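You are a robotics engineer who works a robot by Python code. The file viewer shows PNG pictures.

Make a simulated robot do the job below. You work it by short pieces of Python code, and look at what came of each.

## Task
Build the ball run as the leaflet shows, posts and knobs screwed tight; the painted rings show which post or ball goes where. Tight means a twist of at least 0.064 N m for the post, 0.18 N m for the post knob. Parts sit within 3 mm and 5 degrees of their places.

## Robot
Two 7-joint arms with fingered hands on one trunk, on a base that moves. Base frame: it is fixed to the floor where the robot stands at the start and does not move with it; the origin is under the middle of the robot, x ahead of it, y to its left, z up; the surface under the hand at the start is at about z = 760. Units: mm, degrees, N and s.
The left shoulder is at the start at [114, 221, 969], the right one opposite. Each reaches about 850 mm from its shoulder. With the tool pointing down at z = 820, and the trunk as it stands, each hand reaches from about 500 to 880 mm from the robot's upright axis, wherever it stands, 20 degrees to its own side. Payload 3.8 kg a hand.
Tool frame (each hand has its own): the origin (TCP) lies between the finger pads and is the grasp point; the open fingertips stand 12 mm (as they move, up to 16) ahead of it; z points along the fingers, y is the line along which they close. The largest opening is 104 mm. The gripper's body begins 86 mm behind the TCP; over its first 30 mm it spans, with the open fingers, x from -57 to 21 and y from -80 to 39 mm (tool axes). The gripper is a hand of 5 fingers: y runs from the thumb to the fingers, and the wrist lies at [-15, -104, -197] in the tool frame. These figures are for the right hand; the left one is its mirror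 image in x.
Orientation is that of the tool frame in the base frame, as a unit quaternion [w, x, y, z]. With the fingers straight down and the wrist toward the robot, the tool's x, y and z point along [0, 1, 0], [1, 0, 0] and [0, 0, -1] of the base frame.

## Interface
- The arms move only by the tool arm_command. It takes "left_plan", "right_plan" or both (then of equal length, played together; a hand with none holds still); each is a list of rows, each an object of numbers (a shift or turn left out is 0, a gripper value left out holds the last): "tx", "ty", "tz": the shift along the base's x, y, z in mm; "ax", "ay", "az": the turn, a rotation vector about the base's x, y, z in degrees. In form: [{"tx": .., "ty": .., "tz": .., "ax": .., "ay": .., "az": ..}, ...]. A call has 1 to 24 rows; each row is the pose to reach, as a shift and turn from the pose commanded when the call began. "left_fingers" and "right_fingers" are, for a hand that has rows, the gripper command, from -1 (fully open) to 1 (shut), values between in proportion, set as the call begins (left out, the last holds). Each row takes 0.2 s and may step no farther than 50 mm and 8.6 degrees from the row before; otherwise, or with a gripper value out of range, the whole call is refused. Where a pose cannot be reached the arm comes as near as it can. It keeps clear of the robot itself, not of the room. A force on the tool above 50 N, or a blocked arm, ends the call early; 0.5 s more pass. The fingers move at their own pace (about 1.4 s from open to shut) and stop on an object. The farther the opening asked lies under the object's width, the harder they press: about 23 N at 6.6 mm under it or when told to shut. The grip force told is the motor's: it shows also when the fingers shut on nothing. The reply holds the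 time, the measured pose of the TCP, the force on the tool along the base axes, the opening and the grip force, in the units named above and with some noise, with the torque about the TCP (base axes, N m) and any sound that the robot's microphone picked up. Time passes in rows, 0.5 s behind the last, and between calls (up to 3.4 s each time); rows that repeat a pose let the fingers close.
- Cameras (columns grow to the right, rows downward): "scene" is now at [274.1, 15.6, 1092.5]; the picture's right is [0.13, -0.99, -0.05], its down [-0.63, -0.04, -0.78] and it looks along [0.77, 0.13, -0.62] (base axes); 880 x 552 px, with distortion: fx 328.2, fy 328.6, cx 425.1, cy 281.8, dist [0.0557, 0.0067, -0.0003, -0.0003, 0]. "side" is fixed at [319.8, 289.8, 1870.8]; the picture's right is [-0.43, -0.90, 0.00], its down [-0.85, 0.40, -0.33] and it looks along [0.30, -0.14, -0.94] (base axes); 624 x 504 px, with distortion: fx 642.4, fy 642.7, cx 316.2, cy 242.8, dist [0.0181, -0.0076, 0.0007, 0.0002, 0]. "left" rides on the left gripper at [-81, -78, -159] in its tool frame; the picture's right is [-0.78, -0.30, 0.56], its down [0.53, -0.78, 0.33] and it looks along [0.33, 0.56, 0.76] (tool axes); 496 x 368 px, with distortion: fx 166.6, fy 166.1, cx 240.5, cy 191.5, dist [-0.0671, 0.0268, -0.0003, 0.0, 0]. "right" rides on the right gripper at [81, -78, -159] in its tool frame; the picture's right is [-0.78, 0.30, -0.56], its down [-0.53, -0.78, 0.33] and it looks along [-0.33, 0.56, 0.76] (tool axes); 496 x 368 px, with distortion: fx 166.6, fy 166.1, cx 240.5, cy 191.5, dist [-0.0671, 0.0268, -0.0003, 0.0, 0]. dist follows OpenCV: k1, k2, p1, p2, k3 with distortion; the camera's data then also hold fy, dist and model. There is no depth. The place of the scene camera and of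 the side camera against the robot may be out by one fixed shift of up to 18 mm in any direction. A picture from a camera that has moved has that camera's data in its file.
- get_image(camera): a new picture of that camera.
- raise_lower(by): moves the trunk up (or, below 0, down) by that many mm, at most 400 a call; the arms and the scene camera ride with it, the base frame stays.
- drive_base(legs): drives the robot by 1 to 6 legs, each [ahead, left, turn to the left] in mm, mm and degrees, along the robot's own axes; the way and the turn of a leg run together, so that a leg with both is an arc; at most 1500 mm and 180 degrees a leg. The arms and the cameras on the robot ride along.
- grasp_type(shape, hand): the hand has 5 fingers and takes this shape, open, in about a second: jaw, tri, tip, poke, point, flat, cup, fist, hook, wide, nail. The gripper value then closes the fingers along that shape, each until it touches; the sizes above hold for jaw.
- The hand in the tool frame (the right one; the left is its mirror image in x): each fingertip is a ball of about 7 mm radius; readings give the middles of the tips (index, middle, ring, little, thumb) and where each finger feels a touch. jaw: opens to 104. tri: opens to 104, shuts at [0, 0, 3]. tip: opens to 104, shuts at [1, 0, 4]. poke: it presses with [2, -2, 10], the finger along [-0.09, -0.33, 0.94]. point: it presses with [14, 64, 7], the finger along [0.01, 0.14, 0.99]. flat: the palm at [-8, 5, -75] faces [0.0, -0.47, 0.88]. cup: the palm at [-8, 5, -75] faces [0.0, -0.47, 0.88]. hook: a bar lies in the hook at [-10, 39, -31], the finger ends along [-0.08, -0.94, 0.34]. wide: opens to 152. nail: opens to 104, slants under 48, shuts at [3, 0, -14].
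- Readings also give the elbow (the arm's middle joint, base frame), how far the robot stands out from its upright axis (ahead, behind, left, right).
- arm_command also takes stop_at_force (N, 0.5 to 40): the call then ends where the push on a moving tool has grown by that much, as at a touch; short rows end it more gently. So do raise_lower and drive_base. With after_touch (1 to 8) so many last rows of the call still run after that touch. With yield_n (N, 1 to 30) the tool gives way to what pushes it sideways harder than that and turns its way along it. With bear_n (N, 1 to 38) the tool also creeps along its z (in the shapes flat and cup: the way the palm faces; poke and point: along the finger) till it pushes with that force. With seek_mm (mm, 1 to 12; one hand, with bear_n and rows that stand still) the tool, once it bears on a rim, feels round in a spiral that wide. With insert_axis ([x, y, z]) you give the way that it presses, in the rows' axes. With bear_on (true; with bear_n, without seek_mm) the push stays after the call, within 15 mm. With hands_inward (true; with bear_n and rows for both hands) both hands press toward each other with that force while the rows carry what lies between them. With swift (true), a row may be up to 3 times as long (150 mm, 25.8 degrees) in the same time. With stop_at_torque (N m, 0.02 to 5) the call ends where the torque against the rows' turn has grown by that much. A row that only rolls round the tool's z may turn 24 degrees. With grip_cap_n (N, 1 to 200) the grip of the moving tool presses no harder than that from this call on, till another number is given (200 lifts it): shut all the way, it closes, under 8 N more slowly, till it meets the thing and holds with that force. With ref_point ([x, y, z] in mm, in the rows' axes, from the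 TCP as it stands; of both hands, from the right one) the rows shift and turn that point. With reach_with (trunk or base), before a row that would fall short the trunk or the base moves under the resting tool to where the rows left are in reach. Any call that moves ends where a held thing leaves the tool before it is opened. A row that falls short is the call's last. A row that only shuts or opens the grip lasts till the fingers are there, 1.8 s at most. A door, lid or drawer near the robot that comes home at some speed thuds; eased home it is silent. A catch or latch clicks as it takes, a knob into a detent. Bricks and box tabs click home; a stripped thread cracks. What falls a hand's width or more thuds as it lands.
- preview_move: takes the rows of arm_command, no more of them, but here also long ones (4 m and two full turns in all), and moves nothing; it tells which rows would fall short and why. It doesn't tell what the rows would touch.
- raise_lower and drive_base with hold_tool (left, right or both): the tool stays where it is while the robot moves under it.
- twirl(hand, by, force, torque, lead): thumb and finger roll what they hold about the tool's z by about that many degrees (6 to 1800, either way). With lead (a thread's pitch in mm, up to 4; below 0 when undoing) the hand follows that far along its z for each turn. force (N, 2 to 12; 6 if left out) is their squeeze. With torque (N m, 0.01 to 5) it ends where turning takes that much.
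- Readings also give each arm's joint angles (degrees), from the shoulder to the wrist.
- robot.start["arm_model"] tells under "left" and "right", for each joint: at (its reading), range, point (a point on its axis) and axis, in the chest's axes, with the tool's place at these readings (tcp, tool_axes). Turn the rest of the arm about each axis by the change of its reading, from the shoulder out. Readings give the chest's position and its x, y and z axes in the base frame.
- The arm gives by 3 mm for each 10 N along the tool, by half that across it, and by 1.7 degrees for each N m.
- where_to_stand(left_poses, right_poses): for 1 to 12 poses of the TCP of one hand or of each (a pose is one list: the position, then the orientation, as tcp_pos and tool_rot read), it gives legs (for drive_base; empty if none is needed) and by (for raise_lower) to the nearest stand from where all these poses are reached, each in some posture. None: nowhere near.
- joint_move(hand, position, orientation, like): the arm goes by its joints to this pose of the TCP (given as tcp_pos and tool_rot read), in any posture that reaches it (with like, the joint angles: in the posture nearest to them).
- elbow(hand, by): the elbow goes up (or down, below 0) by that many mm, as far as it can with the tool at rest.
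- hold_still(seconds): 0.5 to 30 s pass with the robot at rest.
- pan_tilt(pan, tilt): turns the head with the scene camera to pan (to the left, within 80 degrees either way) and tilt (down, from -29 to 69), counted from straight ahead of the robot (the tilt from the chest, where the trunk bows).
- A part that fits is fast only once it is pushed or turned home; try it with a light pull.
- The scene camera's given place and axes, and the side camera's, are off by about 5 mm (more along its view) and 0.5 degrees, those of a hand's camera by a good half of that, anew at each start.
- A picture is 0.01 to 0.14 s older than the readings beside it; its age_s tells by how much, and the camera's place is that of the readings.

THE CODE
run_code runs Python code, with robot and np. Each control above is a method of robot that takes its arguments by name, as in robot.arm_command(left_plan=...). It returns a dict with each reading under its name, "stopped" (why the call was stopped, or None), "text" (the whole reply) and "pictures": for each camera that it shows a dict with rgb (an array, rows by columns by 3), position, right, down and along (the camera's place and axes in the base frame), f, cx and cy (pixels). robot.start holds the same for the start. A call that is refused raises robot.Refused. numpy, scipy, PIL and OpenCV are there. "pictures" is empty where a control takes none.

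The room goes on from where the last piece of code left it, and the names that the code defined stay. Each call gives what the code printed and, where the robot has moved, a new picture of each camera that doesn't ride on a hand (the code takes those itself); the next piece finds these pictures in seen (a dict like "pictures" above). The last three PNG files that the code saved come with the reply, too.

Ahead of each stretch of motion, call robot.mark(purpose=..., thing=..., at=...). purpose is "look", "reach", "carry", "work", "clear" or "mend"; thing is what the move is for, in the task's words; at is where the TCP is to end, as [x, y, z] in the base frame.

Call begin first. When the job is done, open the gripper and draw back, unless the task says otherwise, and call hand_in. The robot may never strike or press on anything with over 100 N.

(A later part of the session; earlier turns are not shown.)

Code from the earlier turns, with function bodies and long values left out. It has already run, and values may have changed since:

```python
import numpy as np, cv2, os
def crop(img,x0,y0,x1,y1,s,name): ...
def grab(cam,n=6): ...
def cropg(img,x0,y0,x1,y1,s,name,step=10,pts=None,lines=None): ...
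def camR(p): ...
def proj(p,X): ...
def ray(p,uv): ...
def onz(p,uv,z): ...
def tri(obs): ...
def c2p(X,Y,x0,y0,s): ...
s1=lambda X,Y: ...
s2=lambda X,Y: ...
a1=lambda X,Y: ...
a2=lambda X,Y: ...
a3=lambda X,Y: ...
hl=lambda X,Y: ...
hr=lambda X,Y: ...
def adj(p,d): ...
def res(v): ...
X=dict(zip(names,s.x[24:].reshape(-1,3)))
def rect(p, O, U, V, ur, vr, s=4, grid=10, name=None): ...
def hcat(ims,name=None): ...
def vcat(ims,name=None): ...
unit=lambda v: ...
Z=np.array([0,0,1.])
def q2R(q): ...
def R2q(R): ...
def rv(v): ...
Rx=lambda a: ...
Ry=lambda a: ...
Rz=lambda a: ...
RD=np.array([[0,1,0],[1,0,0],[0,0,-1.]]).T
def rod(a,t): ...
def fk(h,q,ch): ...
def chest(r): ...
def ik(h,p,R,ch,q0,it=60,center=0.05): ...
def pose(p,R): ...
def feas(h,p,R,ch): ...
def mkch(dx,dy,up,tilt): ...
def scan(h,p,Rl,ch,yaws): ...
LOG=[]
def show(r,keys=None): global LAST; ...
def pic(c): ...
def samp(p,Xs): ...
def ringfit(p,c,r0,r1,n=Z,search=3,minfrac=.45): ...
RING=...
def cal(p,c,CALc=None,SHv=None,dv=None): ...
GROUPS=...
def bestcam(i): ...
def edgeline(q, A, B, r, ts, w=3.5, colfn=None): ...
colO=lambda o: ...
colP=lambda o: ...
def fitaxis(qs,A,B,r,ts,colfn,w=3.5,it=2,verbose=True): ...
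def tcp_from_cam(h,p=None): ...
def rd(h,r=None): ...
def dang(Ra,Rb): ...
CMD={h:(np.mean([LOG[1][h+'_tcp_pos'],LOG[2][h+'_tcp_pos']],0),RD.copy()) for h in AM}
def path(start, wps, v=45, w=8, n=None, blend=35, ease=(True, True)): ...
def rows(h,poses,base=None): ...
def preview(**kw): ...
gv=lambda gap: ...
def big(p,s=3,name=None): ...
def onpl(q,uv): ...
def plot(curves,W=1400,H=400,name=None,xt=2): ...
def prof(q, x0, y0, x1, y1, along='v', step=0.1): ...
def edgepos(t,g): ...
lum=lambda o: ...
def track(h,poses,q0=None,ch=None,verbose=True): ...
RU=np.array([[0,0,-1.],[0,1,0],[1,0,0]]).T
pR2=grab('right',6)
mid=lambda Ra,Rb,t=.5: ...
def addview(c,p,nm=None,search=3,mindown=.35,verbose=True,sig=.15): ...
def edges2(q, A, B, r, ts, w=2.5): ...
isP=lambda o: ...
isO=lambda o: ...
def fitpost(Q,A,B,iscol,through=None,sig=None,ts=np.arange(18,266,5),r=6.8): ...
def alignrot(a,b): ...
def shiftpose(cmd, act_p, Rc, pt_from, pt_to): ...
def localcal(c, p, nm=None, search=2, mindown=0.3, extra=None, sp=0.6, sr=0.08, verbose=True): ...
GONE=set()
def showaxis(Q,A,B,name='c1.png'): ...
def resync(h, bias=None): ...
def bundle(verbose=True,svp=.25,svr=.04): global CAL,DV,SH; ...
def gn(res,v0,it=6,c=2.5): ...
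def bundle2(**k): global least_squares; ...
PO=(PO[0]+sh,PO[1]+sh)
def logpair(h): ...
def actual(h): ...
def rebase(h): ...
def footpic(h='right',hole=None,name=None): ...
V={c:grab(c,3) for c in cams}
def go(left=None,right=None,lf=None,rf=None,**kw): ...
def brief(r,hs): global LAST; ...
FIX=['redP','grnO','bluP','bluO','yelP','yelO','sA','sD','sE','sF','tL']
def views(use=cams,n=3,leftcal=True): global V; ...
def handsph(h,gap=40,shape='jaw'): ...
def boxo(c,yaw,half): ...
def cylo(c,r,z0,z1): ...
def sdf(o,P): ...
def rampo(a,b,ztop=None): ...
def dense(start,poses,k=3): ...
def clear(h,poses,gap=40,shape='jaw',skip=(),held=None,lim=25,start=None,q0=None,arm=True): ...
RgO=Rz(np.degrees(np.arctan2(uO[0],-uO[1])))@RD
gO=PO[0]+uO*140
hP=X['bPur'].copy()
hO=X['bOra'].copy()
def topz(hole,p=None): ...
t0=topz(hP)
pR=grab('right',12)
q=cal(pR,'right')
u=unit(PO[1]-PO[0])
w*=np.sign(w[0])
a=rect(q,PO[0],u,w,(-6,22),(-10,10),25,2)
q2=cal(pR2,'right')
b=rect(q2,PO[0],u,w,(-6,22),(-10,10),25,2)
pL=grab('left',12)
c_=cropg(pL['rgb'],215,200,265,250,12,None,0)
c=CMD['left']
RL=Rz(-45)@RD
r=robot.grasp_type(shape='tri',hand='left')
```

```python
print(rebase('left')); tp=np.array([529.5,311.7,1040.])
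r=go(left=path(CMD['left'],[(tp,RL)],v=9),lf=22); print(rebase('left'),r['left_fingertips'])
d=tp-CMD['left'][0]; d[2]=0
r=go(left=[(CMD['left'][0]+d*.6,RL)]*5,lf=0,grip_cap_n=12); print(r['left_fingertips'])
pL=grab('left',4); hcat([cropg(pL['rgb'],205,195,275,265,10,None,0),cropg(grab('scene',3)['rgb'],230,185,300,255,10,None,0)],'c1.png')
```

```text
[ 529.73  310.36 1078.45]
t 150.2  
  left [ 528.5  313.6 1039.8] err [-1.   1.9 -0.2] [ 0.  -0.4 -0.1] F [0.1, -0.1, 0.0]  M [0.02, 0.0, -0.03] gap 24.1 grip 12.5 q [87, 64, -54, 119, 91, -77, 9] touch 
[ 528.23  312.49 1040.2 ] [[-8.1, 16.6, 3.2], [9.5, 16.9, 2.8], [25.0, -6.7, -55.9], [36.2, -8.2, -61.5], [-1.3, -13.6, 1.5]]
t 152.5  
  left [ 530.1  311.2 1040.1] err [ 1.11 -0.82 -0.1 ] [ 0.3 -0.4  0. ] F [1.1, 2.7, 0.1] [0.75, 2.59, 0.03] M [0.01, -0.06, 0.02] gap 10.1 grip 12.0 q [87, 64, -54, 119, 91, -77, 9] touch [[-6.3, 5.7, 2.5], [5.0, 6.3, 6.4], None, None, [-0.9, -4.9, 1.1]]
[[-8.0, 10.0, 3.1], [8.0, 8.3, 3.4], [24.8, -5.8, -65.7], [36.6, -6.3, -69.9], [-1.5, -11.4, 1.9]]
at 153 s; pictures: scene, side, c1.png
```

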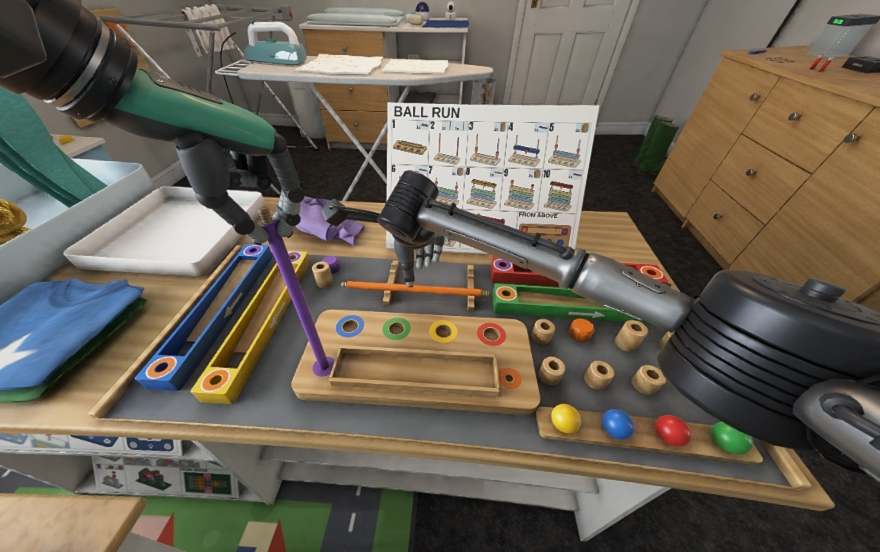

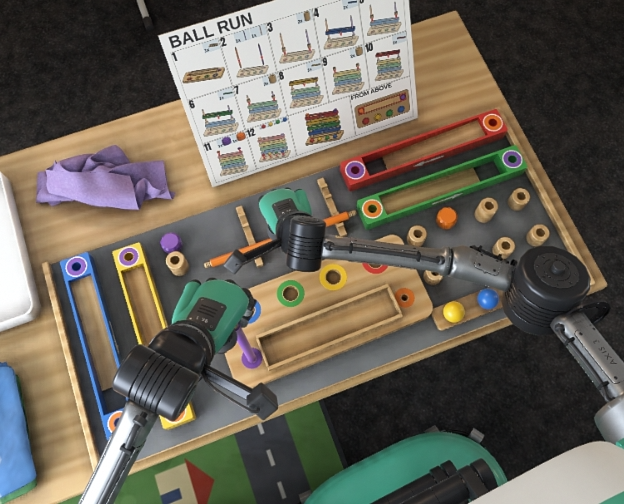

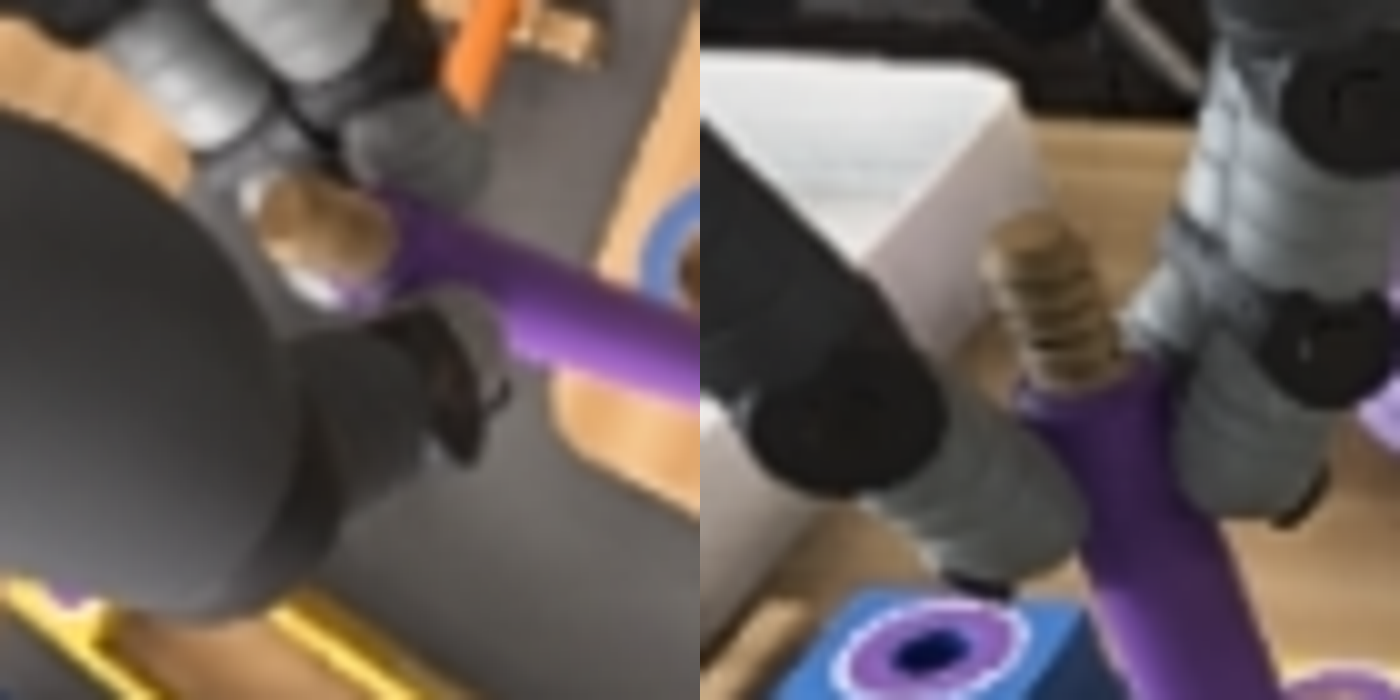

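```python
robot.mark(purpose='work',thing='purple post',at=[529.5,311.7,1040])
def turnrows(h,off,angs,dz=0,shift=(0,0,0)):
    p,R=CMD[h]; p=p+np.array(shift,float); c=p+R@np.array([off[0],off[1],0.])
    return [(c+Rz(a)@(p-c)+[0,0,dz*a/360],Rz(a)@R) for a in angs]
ps=turnrows('left',(-.7,1.3),[0,0]+[-3*k for k in range(1,13)],shift=(.2,.6,0)); R0=rd('left')[1]
r=go(left=ps,lf=0,grip_cap_n=20,stop_at_torque=.09); print(r['left_fingertips'], dang(rd('left')[1],R0))
```

```text
t 156.6  
  left [ 531.6  312.6 1042.1] err [1.5 0.  1.9] [ 0.2 -0.4  0.5] F [3.7, 3.2, 2.1]  M [-0.02, -0.01, 0.04] gap 0.1 grip 20.1 q [84, 56, -50, 104, 108, -86, -32] touch [[-8.6, 7.4, 3.5], [2.9, 1.1, 3.2], None, None, [2.0, -4.1, 1.9]]
[[-10.2, 11.6, 4.1], [8.5, -1.0, 1.8], [24.9, -3.6, -64.3], [36.6, -6.3, -69.9], [2.7, -7.7, 1.8]] [  0.13   0.07 -35.51]
at 157 s; pictures: scene, side
```

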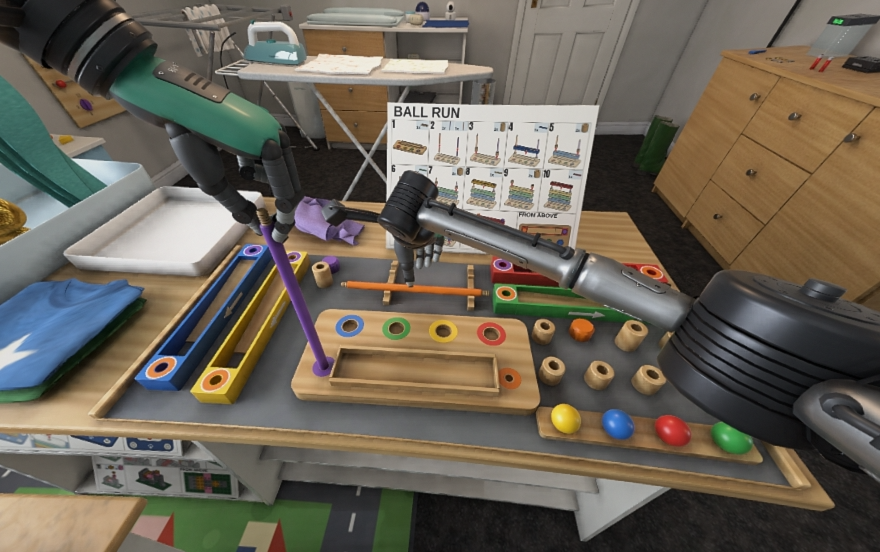

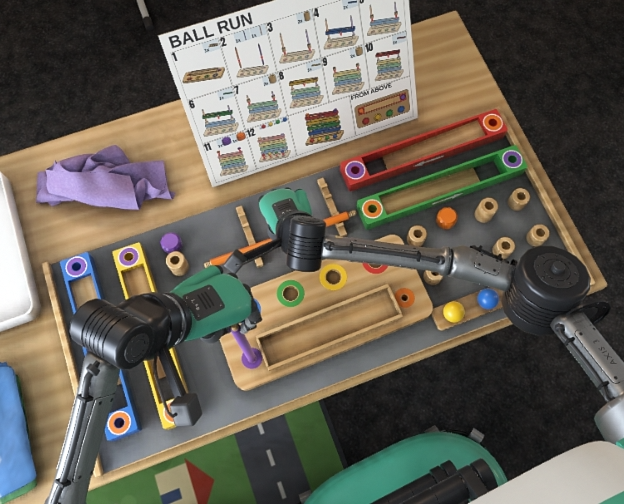

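```python
robot.mark(purpose='mend',thing='purple post',at=[530,312,1040])
c=CMD['left']
r=go(left=[c,c],lf=22); print(rebase('left'))
c=CMD['left']; tp=np.array([530.7,311.0,1040])-c[1]@np.array([-.5,1.3,0]); print(tp)
r=go(left=[(tp,c[1])]*4,lf=0,grip_cap_n=12); print(r['left_fingertips'])
robot.mark(purpose='work',thing='purple post',at=tp.tolist())
R0=rd('left')[1]
r=go(left=turnrows('left',(-.5,1.3),[-5,-10,-15]),stop_at_torque=.045); print(r['left_fingertips'], dang(rd('left')[1],R0))
```

```text
t 159.2  
  left [ 533.1  312.9 1042.1] err [3.  0.3 1.9] [ 0.2 -0.6  0.5] F [-0.5, -0.1, 0.8] [-0.26, 0.45, -0.19] M [0.02, 0.03, -0.01] gap 21.5 grip 0.0 q [85, 56, -50, 104, 108, -86, -32] touch 
[ 532.2   312.84 1041.69]
[ 530.99  312.36 1040.  ]
t 160.5  
  left [ 530.4  311.2 1037.7] err [-0.59 -1.16 -2.3 ] [ 0.1 -0.2  0.1] F [-0.4, 0.3, -0.3] [-0.41, -0.31, 0.49] M [-0.02, -0.01, 0.02] gap 5.4 grip 8.6 q [84, 56, -50, 105, 109, -86, -32] touch [[-4.7, 4.9, 3.9], [5.9, 5.8, 3.9], None, None, [0.2, -6.3, 2.5]]
[[-8.5, 7.6, 3.5], [7.2, 10.8, 3.7], [24.8, -7.5, -57.0], [36.4, -7.8, -65.2], [0.4, -11.5, 3.0]]
t 161.6  
  left [ 530.7  310.9 1037.8] err [-0.63 -1.34 -2.2 ] [ 0.2 -0.6  0.2] F [0.0, 0.0, -0.7]  M [-0.01, 0.01, 0.04] gap 5.2 grip 8.6 q [84, 51, -50, 98, 113, -94, -46] touch [[-5.0, 5.2, 3.1], [5.7, 5.4, 3.8], None, None, [0.1, -6.1, 3.0]]
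[[-8.7, 9.0, 3.9], [8.9, 8.4, 3.9], [24.9, -6.3, -63.7], [36.7, -6.4, -69.8], [-2.0, -10.9, 3.6]] [  0.17  -0.32 -14.91]
at 162 s; pictures: scene, side
```

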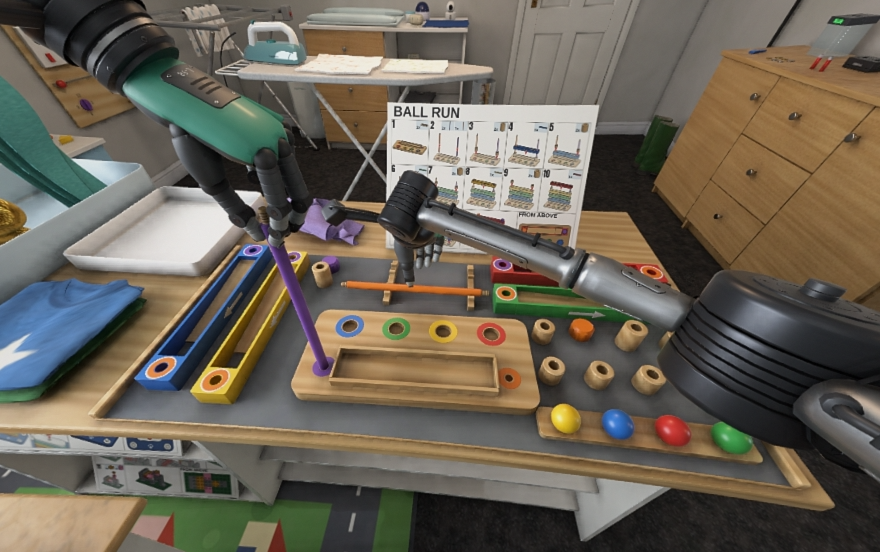

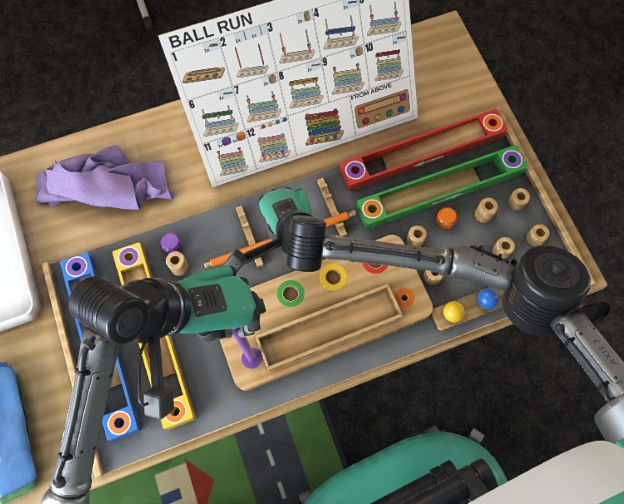

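```python
CH=chest(LAST); print(scan('left',[530.7,310.8,895],RU,CH,range(-135,-14,15)))
rebase('left'); c=CMD['left']; RS=Rz(-75)@RU; ax_=np.array([530.7,310.8,895.]); zt=RS[:,2]
pl=[c,c]+path(c,[(c[0]+[0,0,36],c[1],1.5),(np.array([500,370,1085.]),mid(c[1],RS,.3)),(ax_-zt*70+[0,0,70],mid(c[1],RS,.85)),(ax_-zt*45+[0,0,5],RS),(ax_-zt*14,RS,1.5)],blend=22,w=8.3)
tr=clear('left',pl,36,'tri',lim=40); preview(left=pl); print(len(pl)); print([t_[0].round().astype(int).tolist() for t_ in tr[::4]])
```

```text
-135:11 -120:10 -105:17 -90:35 -75:24 -60:16 -45:11 -30:4 -15:15
clear left {'postP': (5.7, 4, 4)} nS 30 ('ikerr 0.0', [-15, 46, 1, 119, 141, -18, -10])
PREVIEW ['every row is in reach']
22
[[85, 51, -50, 98, 113, -94, -46], [86, 55, -48, 95, 121, -94, -40], [70, 73, -40, 100, 140, -79, -32], [19, 86, -12, 107, 163, -54, -36], [-18, 64, 18, 115, 153, -39, -19], [-17, 46, 3, 119, 143, -20, -11]]
at 162 s; pictures: scene, side
```

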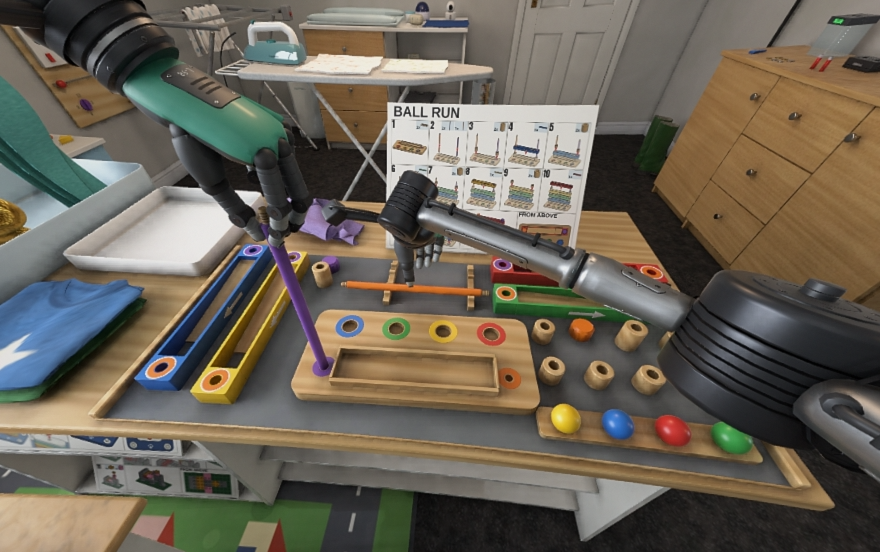

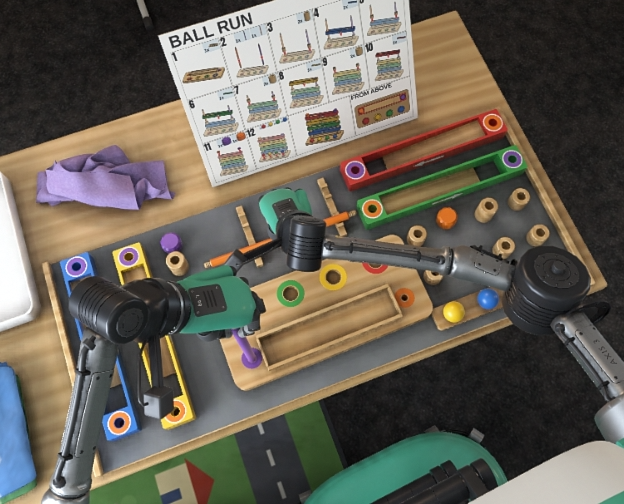

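```python
robot.mark(purpose='reach',thing='purple post',at=ax_.tolist())
r=go(left=pl,lf=36,grip_cap_n=200); print(rebase('left'),r['left_fingertips'])
Q=views(['scene','side','left']); A,B=fitpost(Q,hP+[0,0,-10],hP+[0,0,275],isP,through=(hP,.7))
for n in GROUPS[0]:
    for c in ['scene','side']:
        f=ringfit(Q[c],X[n],*RING[n],search=2)
        if f: print(n,c,f[0]-X[n],round(f[1],2),end='; ')
big(V['left'],3,'c1.png')
```

```text
t 168.8  
  left [527.1 322.7 896.5] err [ 0.02 -1.62  1.5 ] [0.3 0.  0.2] F [-1.1, 1.0, -0.1]  M [0.0, 0.0, 0.01] gap 35.0 grip 0.1 q [-15, 43, 1, 119, 133, -19, -4] touch 
[526.6  324.54 894.37] [[-8.6, 25.7, 5.0], [8.6, 25.6, 5.0], [24.5, -6.7, -54.3], [35.9, -7.6, -61.6], [-0.1, -25.7, 3.0]]
  scene 43 t 18.0 263.0 res [-0.18  0.06  0.21] r 6.89
  side 35 t 18.0 248.0 res [-0.38 -0.12  0.02] r 6.97
  left 29 t 88.0 263.0 res [-0.09  0.09  0.22] r 6.88
  sd [0.59 0.38 0.52 0.34] A [530.91 310.53 777.85] B [ 530.73  311.16 1062.85] lean [-0.04  0.13]
bRed scene [ 0.08 -0.06  0.  ] 1.0; bYel scene [ 0.2  -0.29  0.  ] 1.0; bYel side [ 0.32 -0.2   0.  ] 0.96; bGrn scene [ 0.18 -0.18  0.  ] 1.0; bGrn side [ 0.44 -0.08  0.  ] 1.0; bBlu scene [ 0.27 -0.13  0.  ] 1.0; bBlu side [0.6  0.03 0.  ] 0.98; bOra scene [-0.11 -0.33  0.  ] 0.73; bOra side [0.16 0.39 0.  ] 0.69; bPur scene [-0.58  1.07  0.  ] 0.54; bPur side [ 0.16 -0.19  0.  ] 0.6;
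at 169 s; pictures: scene, side, c1.png
```

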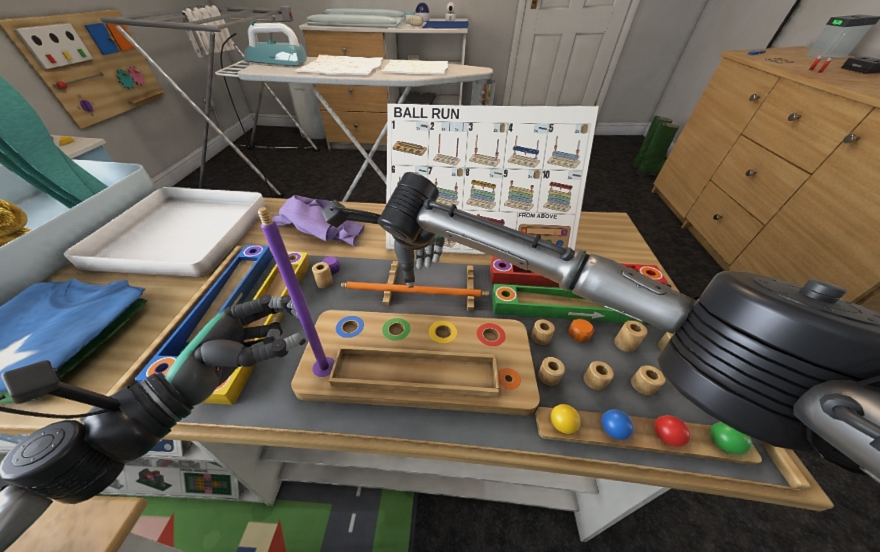

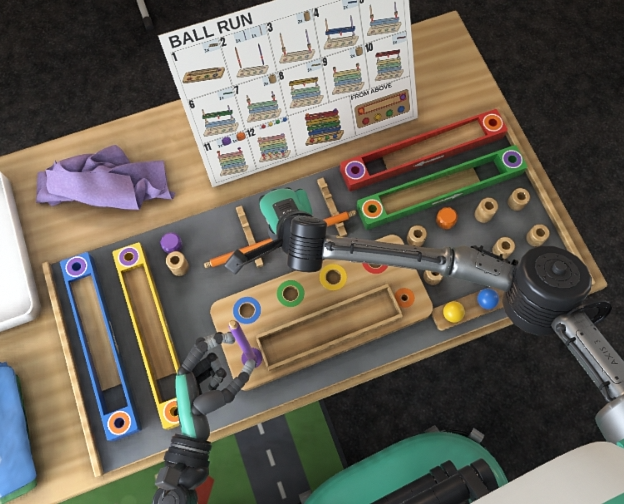

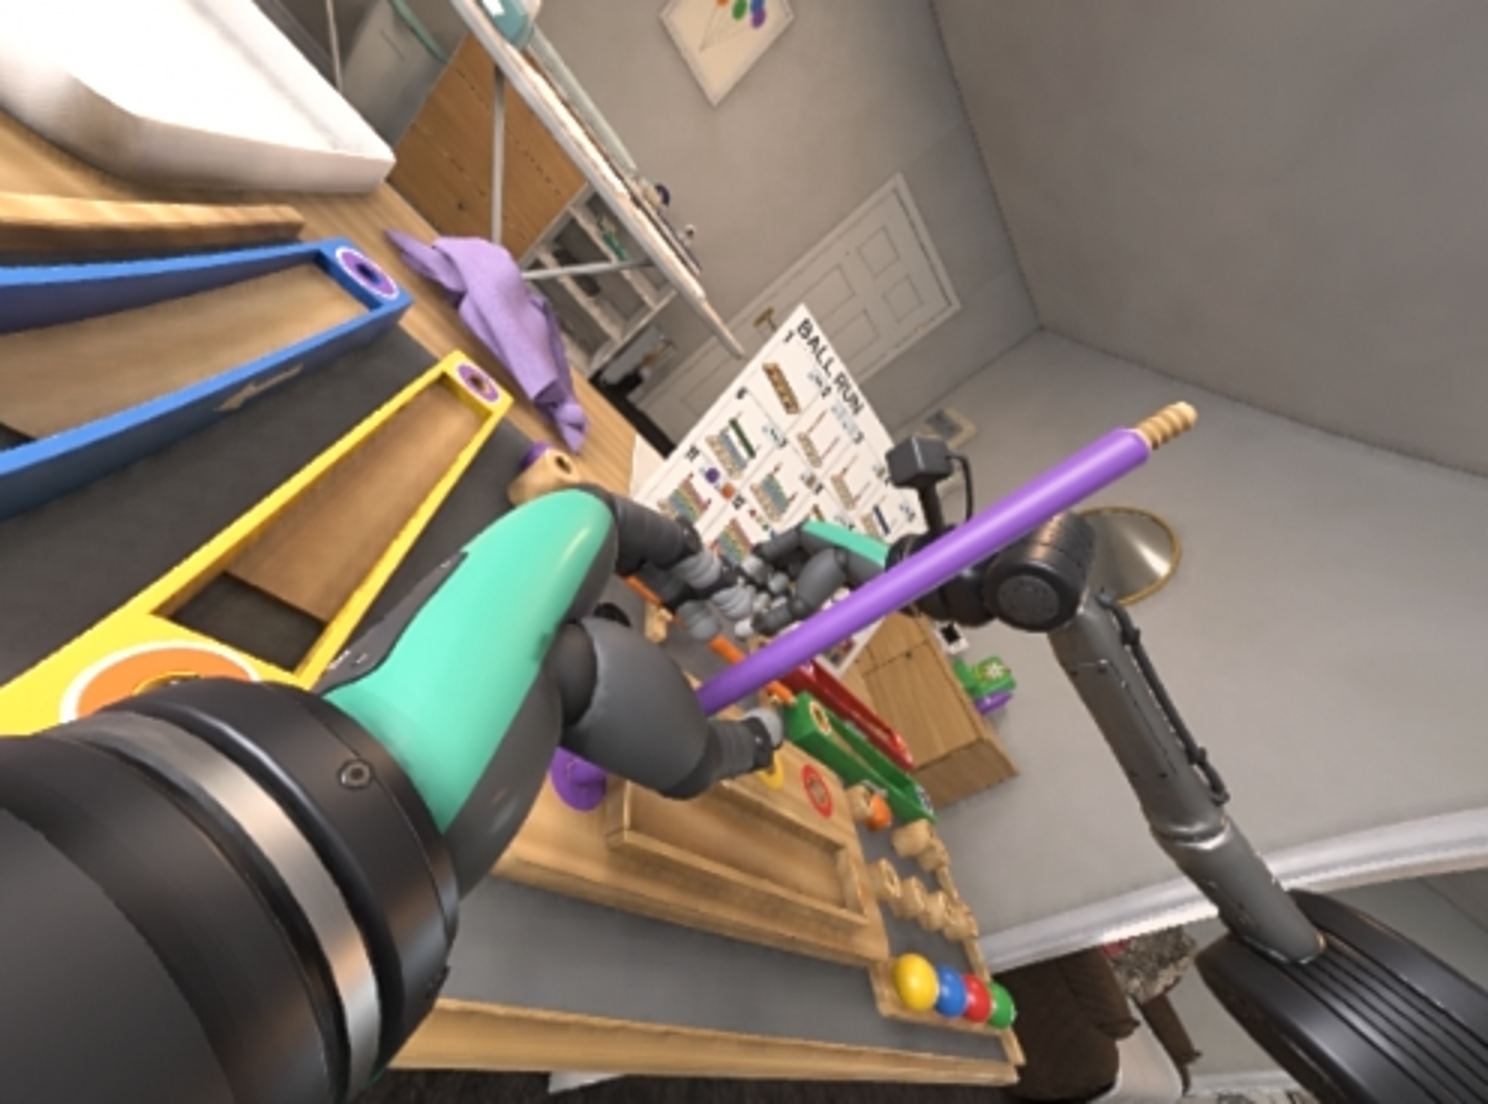

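```python
ax_=np.array([530.9,310.7,895.]); c=CMD['left']; tp=ax_-zt*2.3+[0,.4,0]
r=go(left=path(c,[(tp,RS)],v=6),lf=22); print(rebase('left'),tp)
r=go(left=[(CMD['left'][0]+.5*(tp-CMD['left'][0]),RS)]*4,lf=0,grip_cap_n=10); print(r['left_fingertips'])
Q=views(['scene','side'])
rect(Q['side'],ax_,[0,-1,0],[1,0,0],(-40,30),(-35,45),10,5,'c1.png')
```

```text
t 170.1  
  left [531.7 311.3 896.3] err [ 1.4  -2.02  1.3 ] [0.3 0.  0.2] F [-0.5, 0.2, -0.8]  M [-0.05, 0.03, 0.04] gap 20.1 grip 0.0 q [-13, 43, -1, 120, 132, -17, -3] touch 
[530.58 312.92 893.59] [530.3  313.32 895.  ]
t 171.9  
  left [531.4 313.4 898.1] err [0.96 0.28 3.8 ] [0.3 0.1 0.1] F [-0.4, 0.3, -0.8] [0.04, -0.41, 0.1] M [-0.04, 0.01, 0.0] gap 6.7 grip 10.2 q [-13, 44, -1, 120, 132, -17, -3] touch [[-8.7, 6.1, 5.2], [8.0, 5.8, 3.6], None, None, [-0.3, -8.4, 2.5]]
[[-8.9, 10.0, 4.7], [7.8, 11.1, 4.6], [24.9, -6.6, -64.3], [36.2, -7.3, -69.1], [-0.3, -12.8, 2.7]]
at 172 s; pictures: scene, side, c1.png
```

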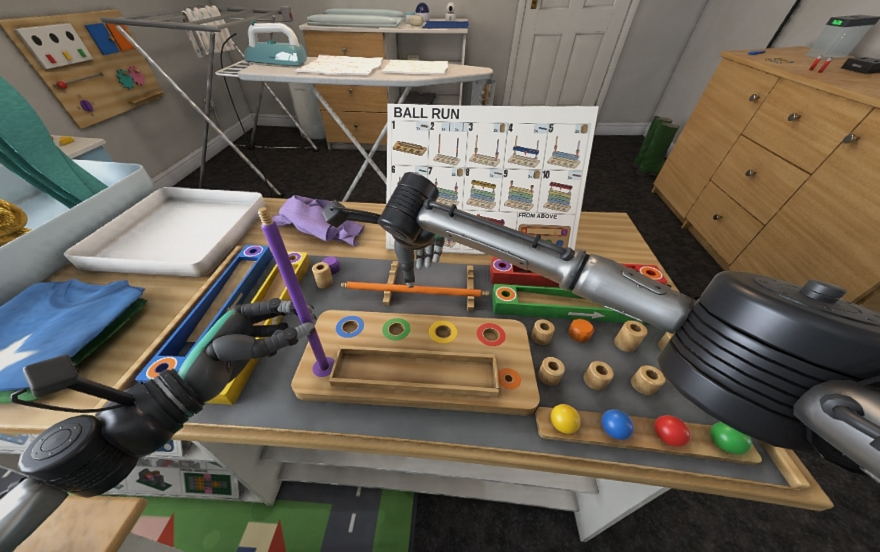

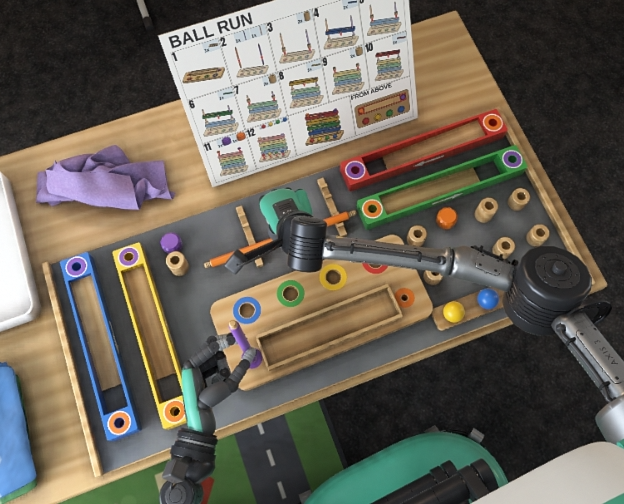

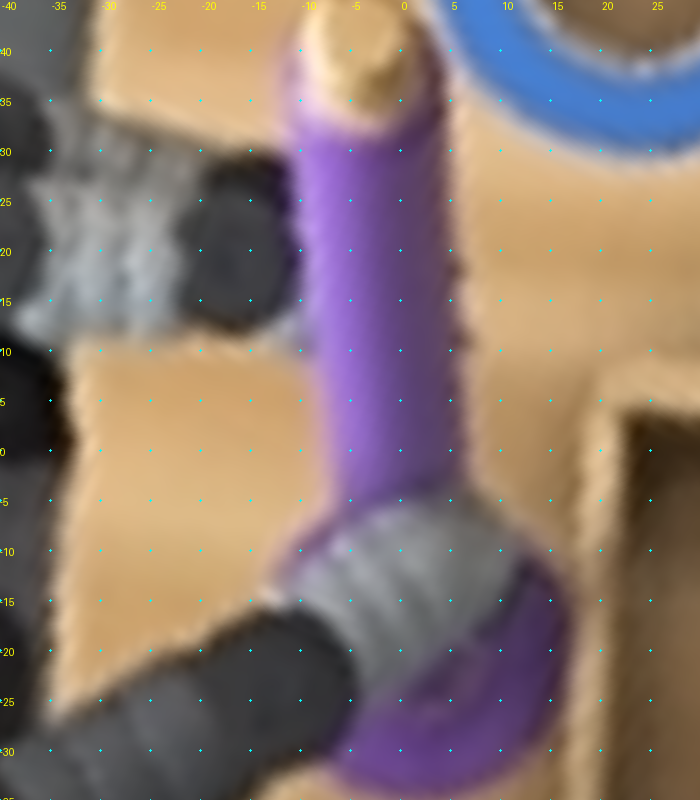

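```python
robot.mark(purpose='work',thing='purple post',at=CMD['left'][0].tolist())
def turnabout(h,ptool,angs):
    p,R=CMD[h]; c=p+R@np.array(ptool,float)
    return [(c+Rz(a)@(p-c),Rz(a)@R) for a in angs]
R0=rd('left')[1]
r=go(left=turnabout('left',(0,-1.2,3.4),[0,0]+[-3*k for k in range(1,9)]),lf=0,grip_cap_n=18,stop_at_torque=.09); print(r['left_fingertips'], dang(rd('left')[1],R0))
```

```text
t 175.4 STOP: stopped in row 10 (left hand): the torque grew by the amount asked; the commanded pose is now the measured one 
  left [532.6 310.5 896.9] err [ 0.72 -2.2   2.6 ] [ 0.3 -0.   6.4] F [1.7, -2.7, 1.4]  M [0.03, 0.03, 0.03] gap 5.2 grip 18.3 q [1, 47, -6, 107, 137, -40, -3] touch [[-8.7, 3.9, 2.9], [7.5, 4.4, 1.9], None, None, [0.1, -7.6, 1.5]]
[[-9.5, 9.7, 4.1], [8.4, 9.2, 3.3], [24.4, -3.3, -65.2], [37.5, -6.1, -70.1], [-0.3, -12.8, 2.7]] [  0.05  -0.01 -17.74]
at 175 s; pictures: scene, side
```

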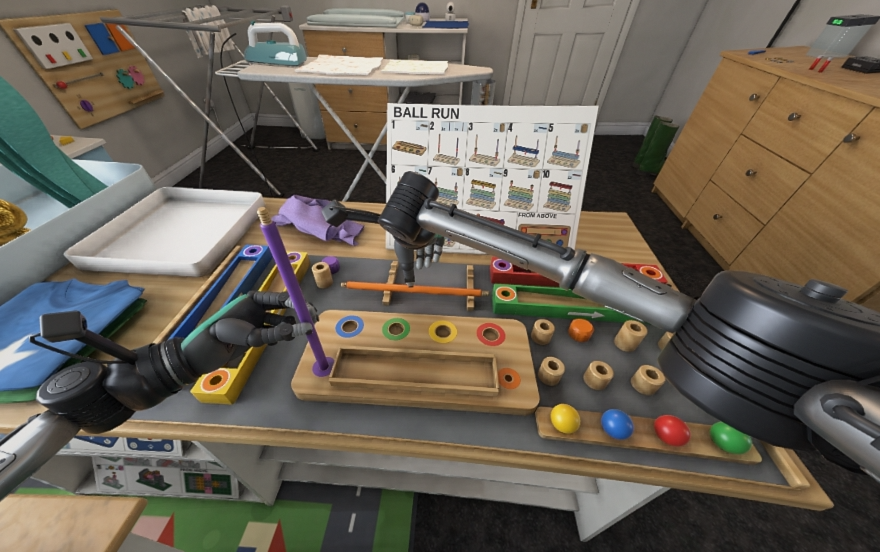

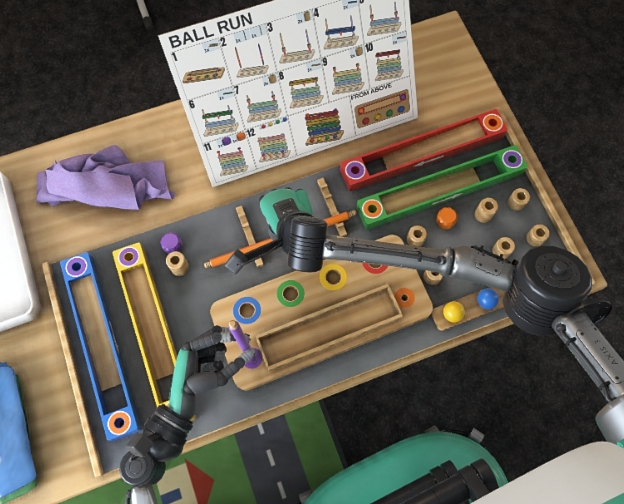

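```python
robot.mark(purpose='reach',thing='orange post',at=[float(gO[0]),float(gO[1]),787.8])
r=robot.grasp_type(shape='tri',hand='right'); brief(r,['right']); print(r['right_fingertips'])
rebase('left'); rebase('right'); c=CMD['left']; zt=c[1][:,2]; RL=Rz(-55)@RD
pl=[c,c]+path(c,[(c[0]-zt*55,c[1],1.3),(np.array([500,400,1020.]),mid(c[1],RL,.45)),(np.array([490,340,1160.]),mid(c[1],RL,.85)),(np.array([490,250,1175.]),RL)],blend=30,w=8.3)
clear('left',pl,36,'tri',lim=40); preview(left=pl); print(len(pl))
g=np.array([gO[0],gO[1],787.8]); pr=[CMD['right']]*5+path(CMD['right'],[(g+[0,0,15],RgO),(g,RgO)],v=9,blend=8); print(len(pr))
clear('right',pr,30,'tri')
```

```text
t 176.3  
  right [703.4 180.9 829.9] err [-0.3  -0.66  0.17] [ 0.1 -0.1 -0.1] F [-0.8, -0.4, -0.5]  M [0.03, 0.0, -0.02] gap 102.3 grip 0.0 q [81, 9, -78, 70, 36, -76, 66] touch 
[[7.7, 58.3, 2.5], [-8.5, 57.5, 3.3], [-25.4, -7.3, -52.7], [-36.3, -9.4, -58.1], [-0.1, -58.9, 2.1]]
clear left {'postP': (8.8, 0, 20)} nS 30 ('ikerr 0.0', [99, 42, -41, 108, 97, -99, 13])
PREVIEW ['every row is in reach']
18
12
clear right {'table': (10.5, 11, 0)} nS 30 ('ikerr 0.0', [78, 8, -80, 66, 33, -72, 68])
at 176 s; pictures: scene, side
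```

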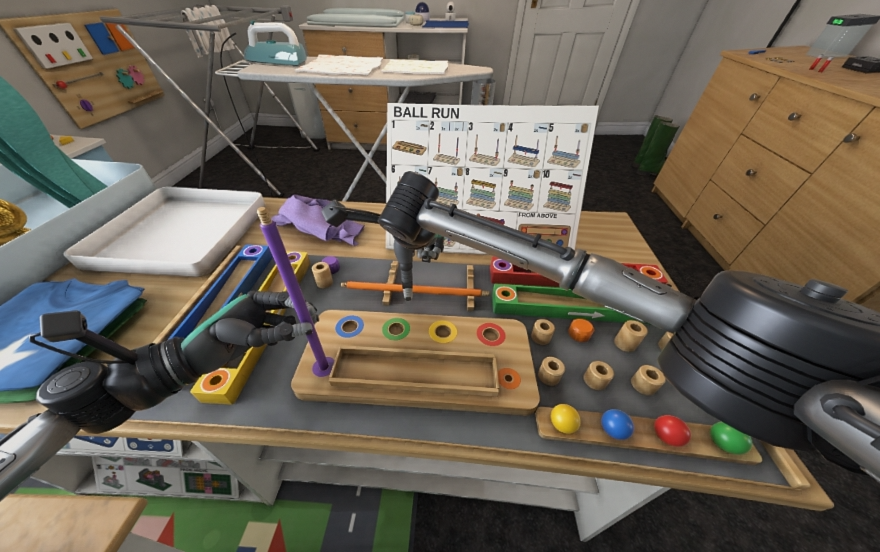

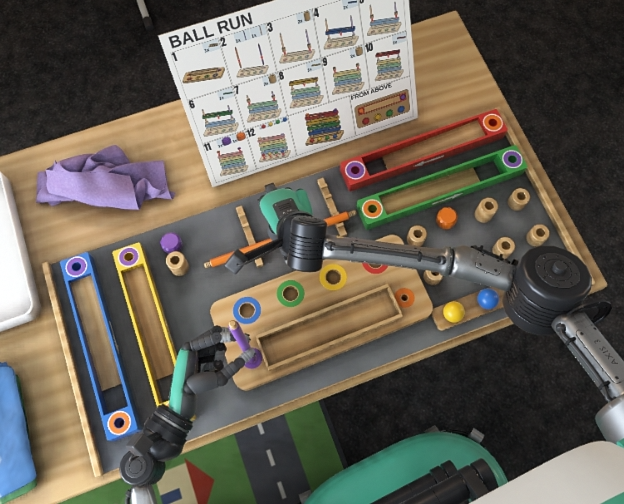

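```python
r=go(left=pl,right=pr,lf=36,rf=28,grip_cap_n=200); print(rebase('right'),g)
r=go(right=[(CMD['right'][0]+.6*(g-CMD['right'][0]),RgO)]*4,rf=0,grip_cap_n=15); print(r['right_fingertips'],actual('right')[0])
```

```text
t 181.5  
  left [ 488.9  248.4 1177.5] err [-1.1 -1.6  2.5] [0.3 0.2 0.2] F [-0.5, 0.7, 0.1]  M [0.06, 0.0, 0.01] gap 35.5 grip 0.0 q [-10, 133, 52, 108, 141, -61, -8] touch 
  right [703.9 181.7 789.1] err [0.2  0.14 1.3 ] [ 0.1 -0.1 -0.1] F [0.2, 0.6, -0.4]  M [0.0, 0.02, 0.03] gap 26.4 grip 0.0 q [78, 8, -79, 66, 33, -72, 67] touch 
[704.77 180.79 788.11] [703.7  181.56 787.8 ]
t 183.3  
  right [703.5 183.5 788.2] err [-0.63  2.25  0.28] [0.  0.  0.1] F [-0.1, 0.1, 0.1] [-0.11, 0.07, -0.06] M [0.0, -0.01, -0.02] gap 7.7 grip 14.8 q [78, 8, -79, 66, 33, -72, 68] touch [[7.7, 5.4, 4.7], [-8.8, 4.7, 3.5], None, None, [0.4, -7.4, 2.8]]
[[7.7, 9.6, 4.2], [-9.3, 11.3, 4.3], [-25.1, -7.4, -62.7], [-35.9, -7.4, -68.0], [0.2, -13.1, 2.6]] [702.98 182.18 786.87]
at 183 s; pictures: scene, side
```

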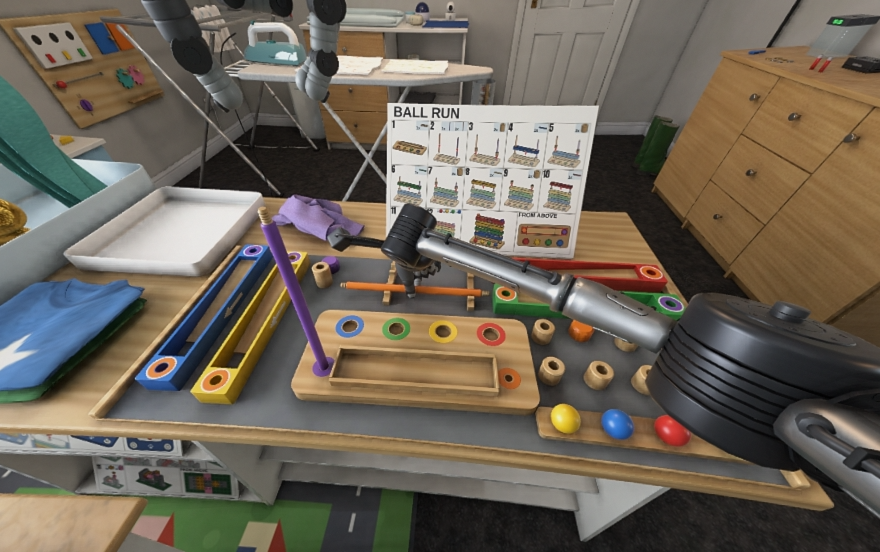

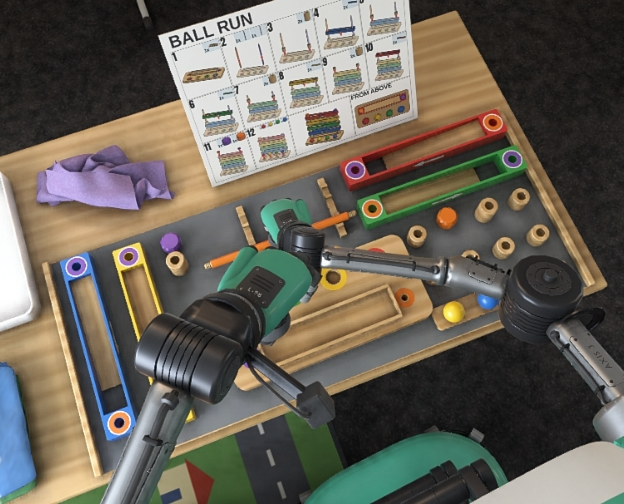

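```python
CH=chest(LAST); print(LAST['left_elbow'])
heldpost=np.array([(x,-1.2,3.4,7.5) for x in np.arange(-140,141,20)],float)
RuO=Rz(55)@RU; c=CMD['right']; tO=hO+[0,0,141+14]-RuO@np.array([0,-1.2,3.4])
pr=path(c,[(c[0]+[0,0,25],RgO,3),(c[0]+[-5,-5,75],RgO),(np.array([640,90,945.]),mid(RgO,RuO,.5)),(tO+[8,3,22],mid(RgO,RuO,.96)),(tO,RuO,2)],blend=25,w=8.3)
clear('right',pr,10,'tri',held=heldpost,lim=40); preview(right=pr); print(len(pr))
robot.mark(purpose='carry',thing='orange post',at=(tO+[0,0,-18]).tolist())
r=go(right=pr); print(r['right_fingertips'])
Q=views(); p_,R_=actual('right')
A,B=fitpost(Q,p_+R_@[141,-1.2,3.4],p_+R_@[-145,-1.2,3.4],isO,through=(p_+R_@[0,-1.2,3.4],1.5)); A,B=fitpost(Q,A,B,isO,through=(p_+R_@[0,-1.2,3.4],1.5)); showaxis(Q,A,B)
```

```text
[214.5, 586.2, 1311.8]
clear right {'green': (6.9, 0, 30), 'base': (7.5, 24, 44), 'tray': (8.8, 24, 44), 'table': (13.3, 0, 0), 'tL': (24.5, 0, 44), 'ballR': (37.7, 24, 28)} nS 45 ('ikerr 0.0', [15, 47, -9, 109, -46, 73, 12])
PREVIEW ['every row is in reach']
25
t 186.8  
  right [646.7 103.4 934.4] err [-1.47  1.48  0.74] [-0.1  0.1  0.1] F [0.4, -1.0, 0.1]  M [0.0, 0.06, 0.0] gap 0.0 grip 6.7 q [80, 53, -86, 120, -2, -39, 52] touch [None, None, None, None, [-4.2, -6.7, -20.3]]
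t 190.8  
  right [509.3  32.3 942.8] err [-1.08  2.07 -0.04] [ 0.2 -0.1 -0.1] F [-0.4, 1.0, -0.7]  M [-0.06, 0.02, -0.02] gap 0.0 grip 6.4 q [15, 45, -7, 109, -48, 74, 13] touch [[7.1, 9.2, -42.5], None, None, None, [-4.2, -4.2, -21.7]]
[[9.1, 2.5, 4.2], [-9.1, 2.6, 3.7], [-25.4, -4.9, -62.1], [-37.4, -7.3, -69.0], [-0.1, -3.0, 3.3]]
  sd [14.02 14.02 14.41 14.41] A [513.66  34.12 802.4 ] B [ 513.31   32.69 1088.39] lean [-0.07 -0.29]
  sd [14.02 14.02 14.41 14.41] A [513.66  34.12 802.4 ] B [ 513.31   32.69 1088.39] lean [-0.07 -0.29]
at 191 s; pictures: scene, side, c1.png
```

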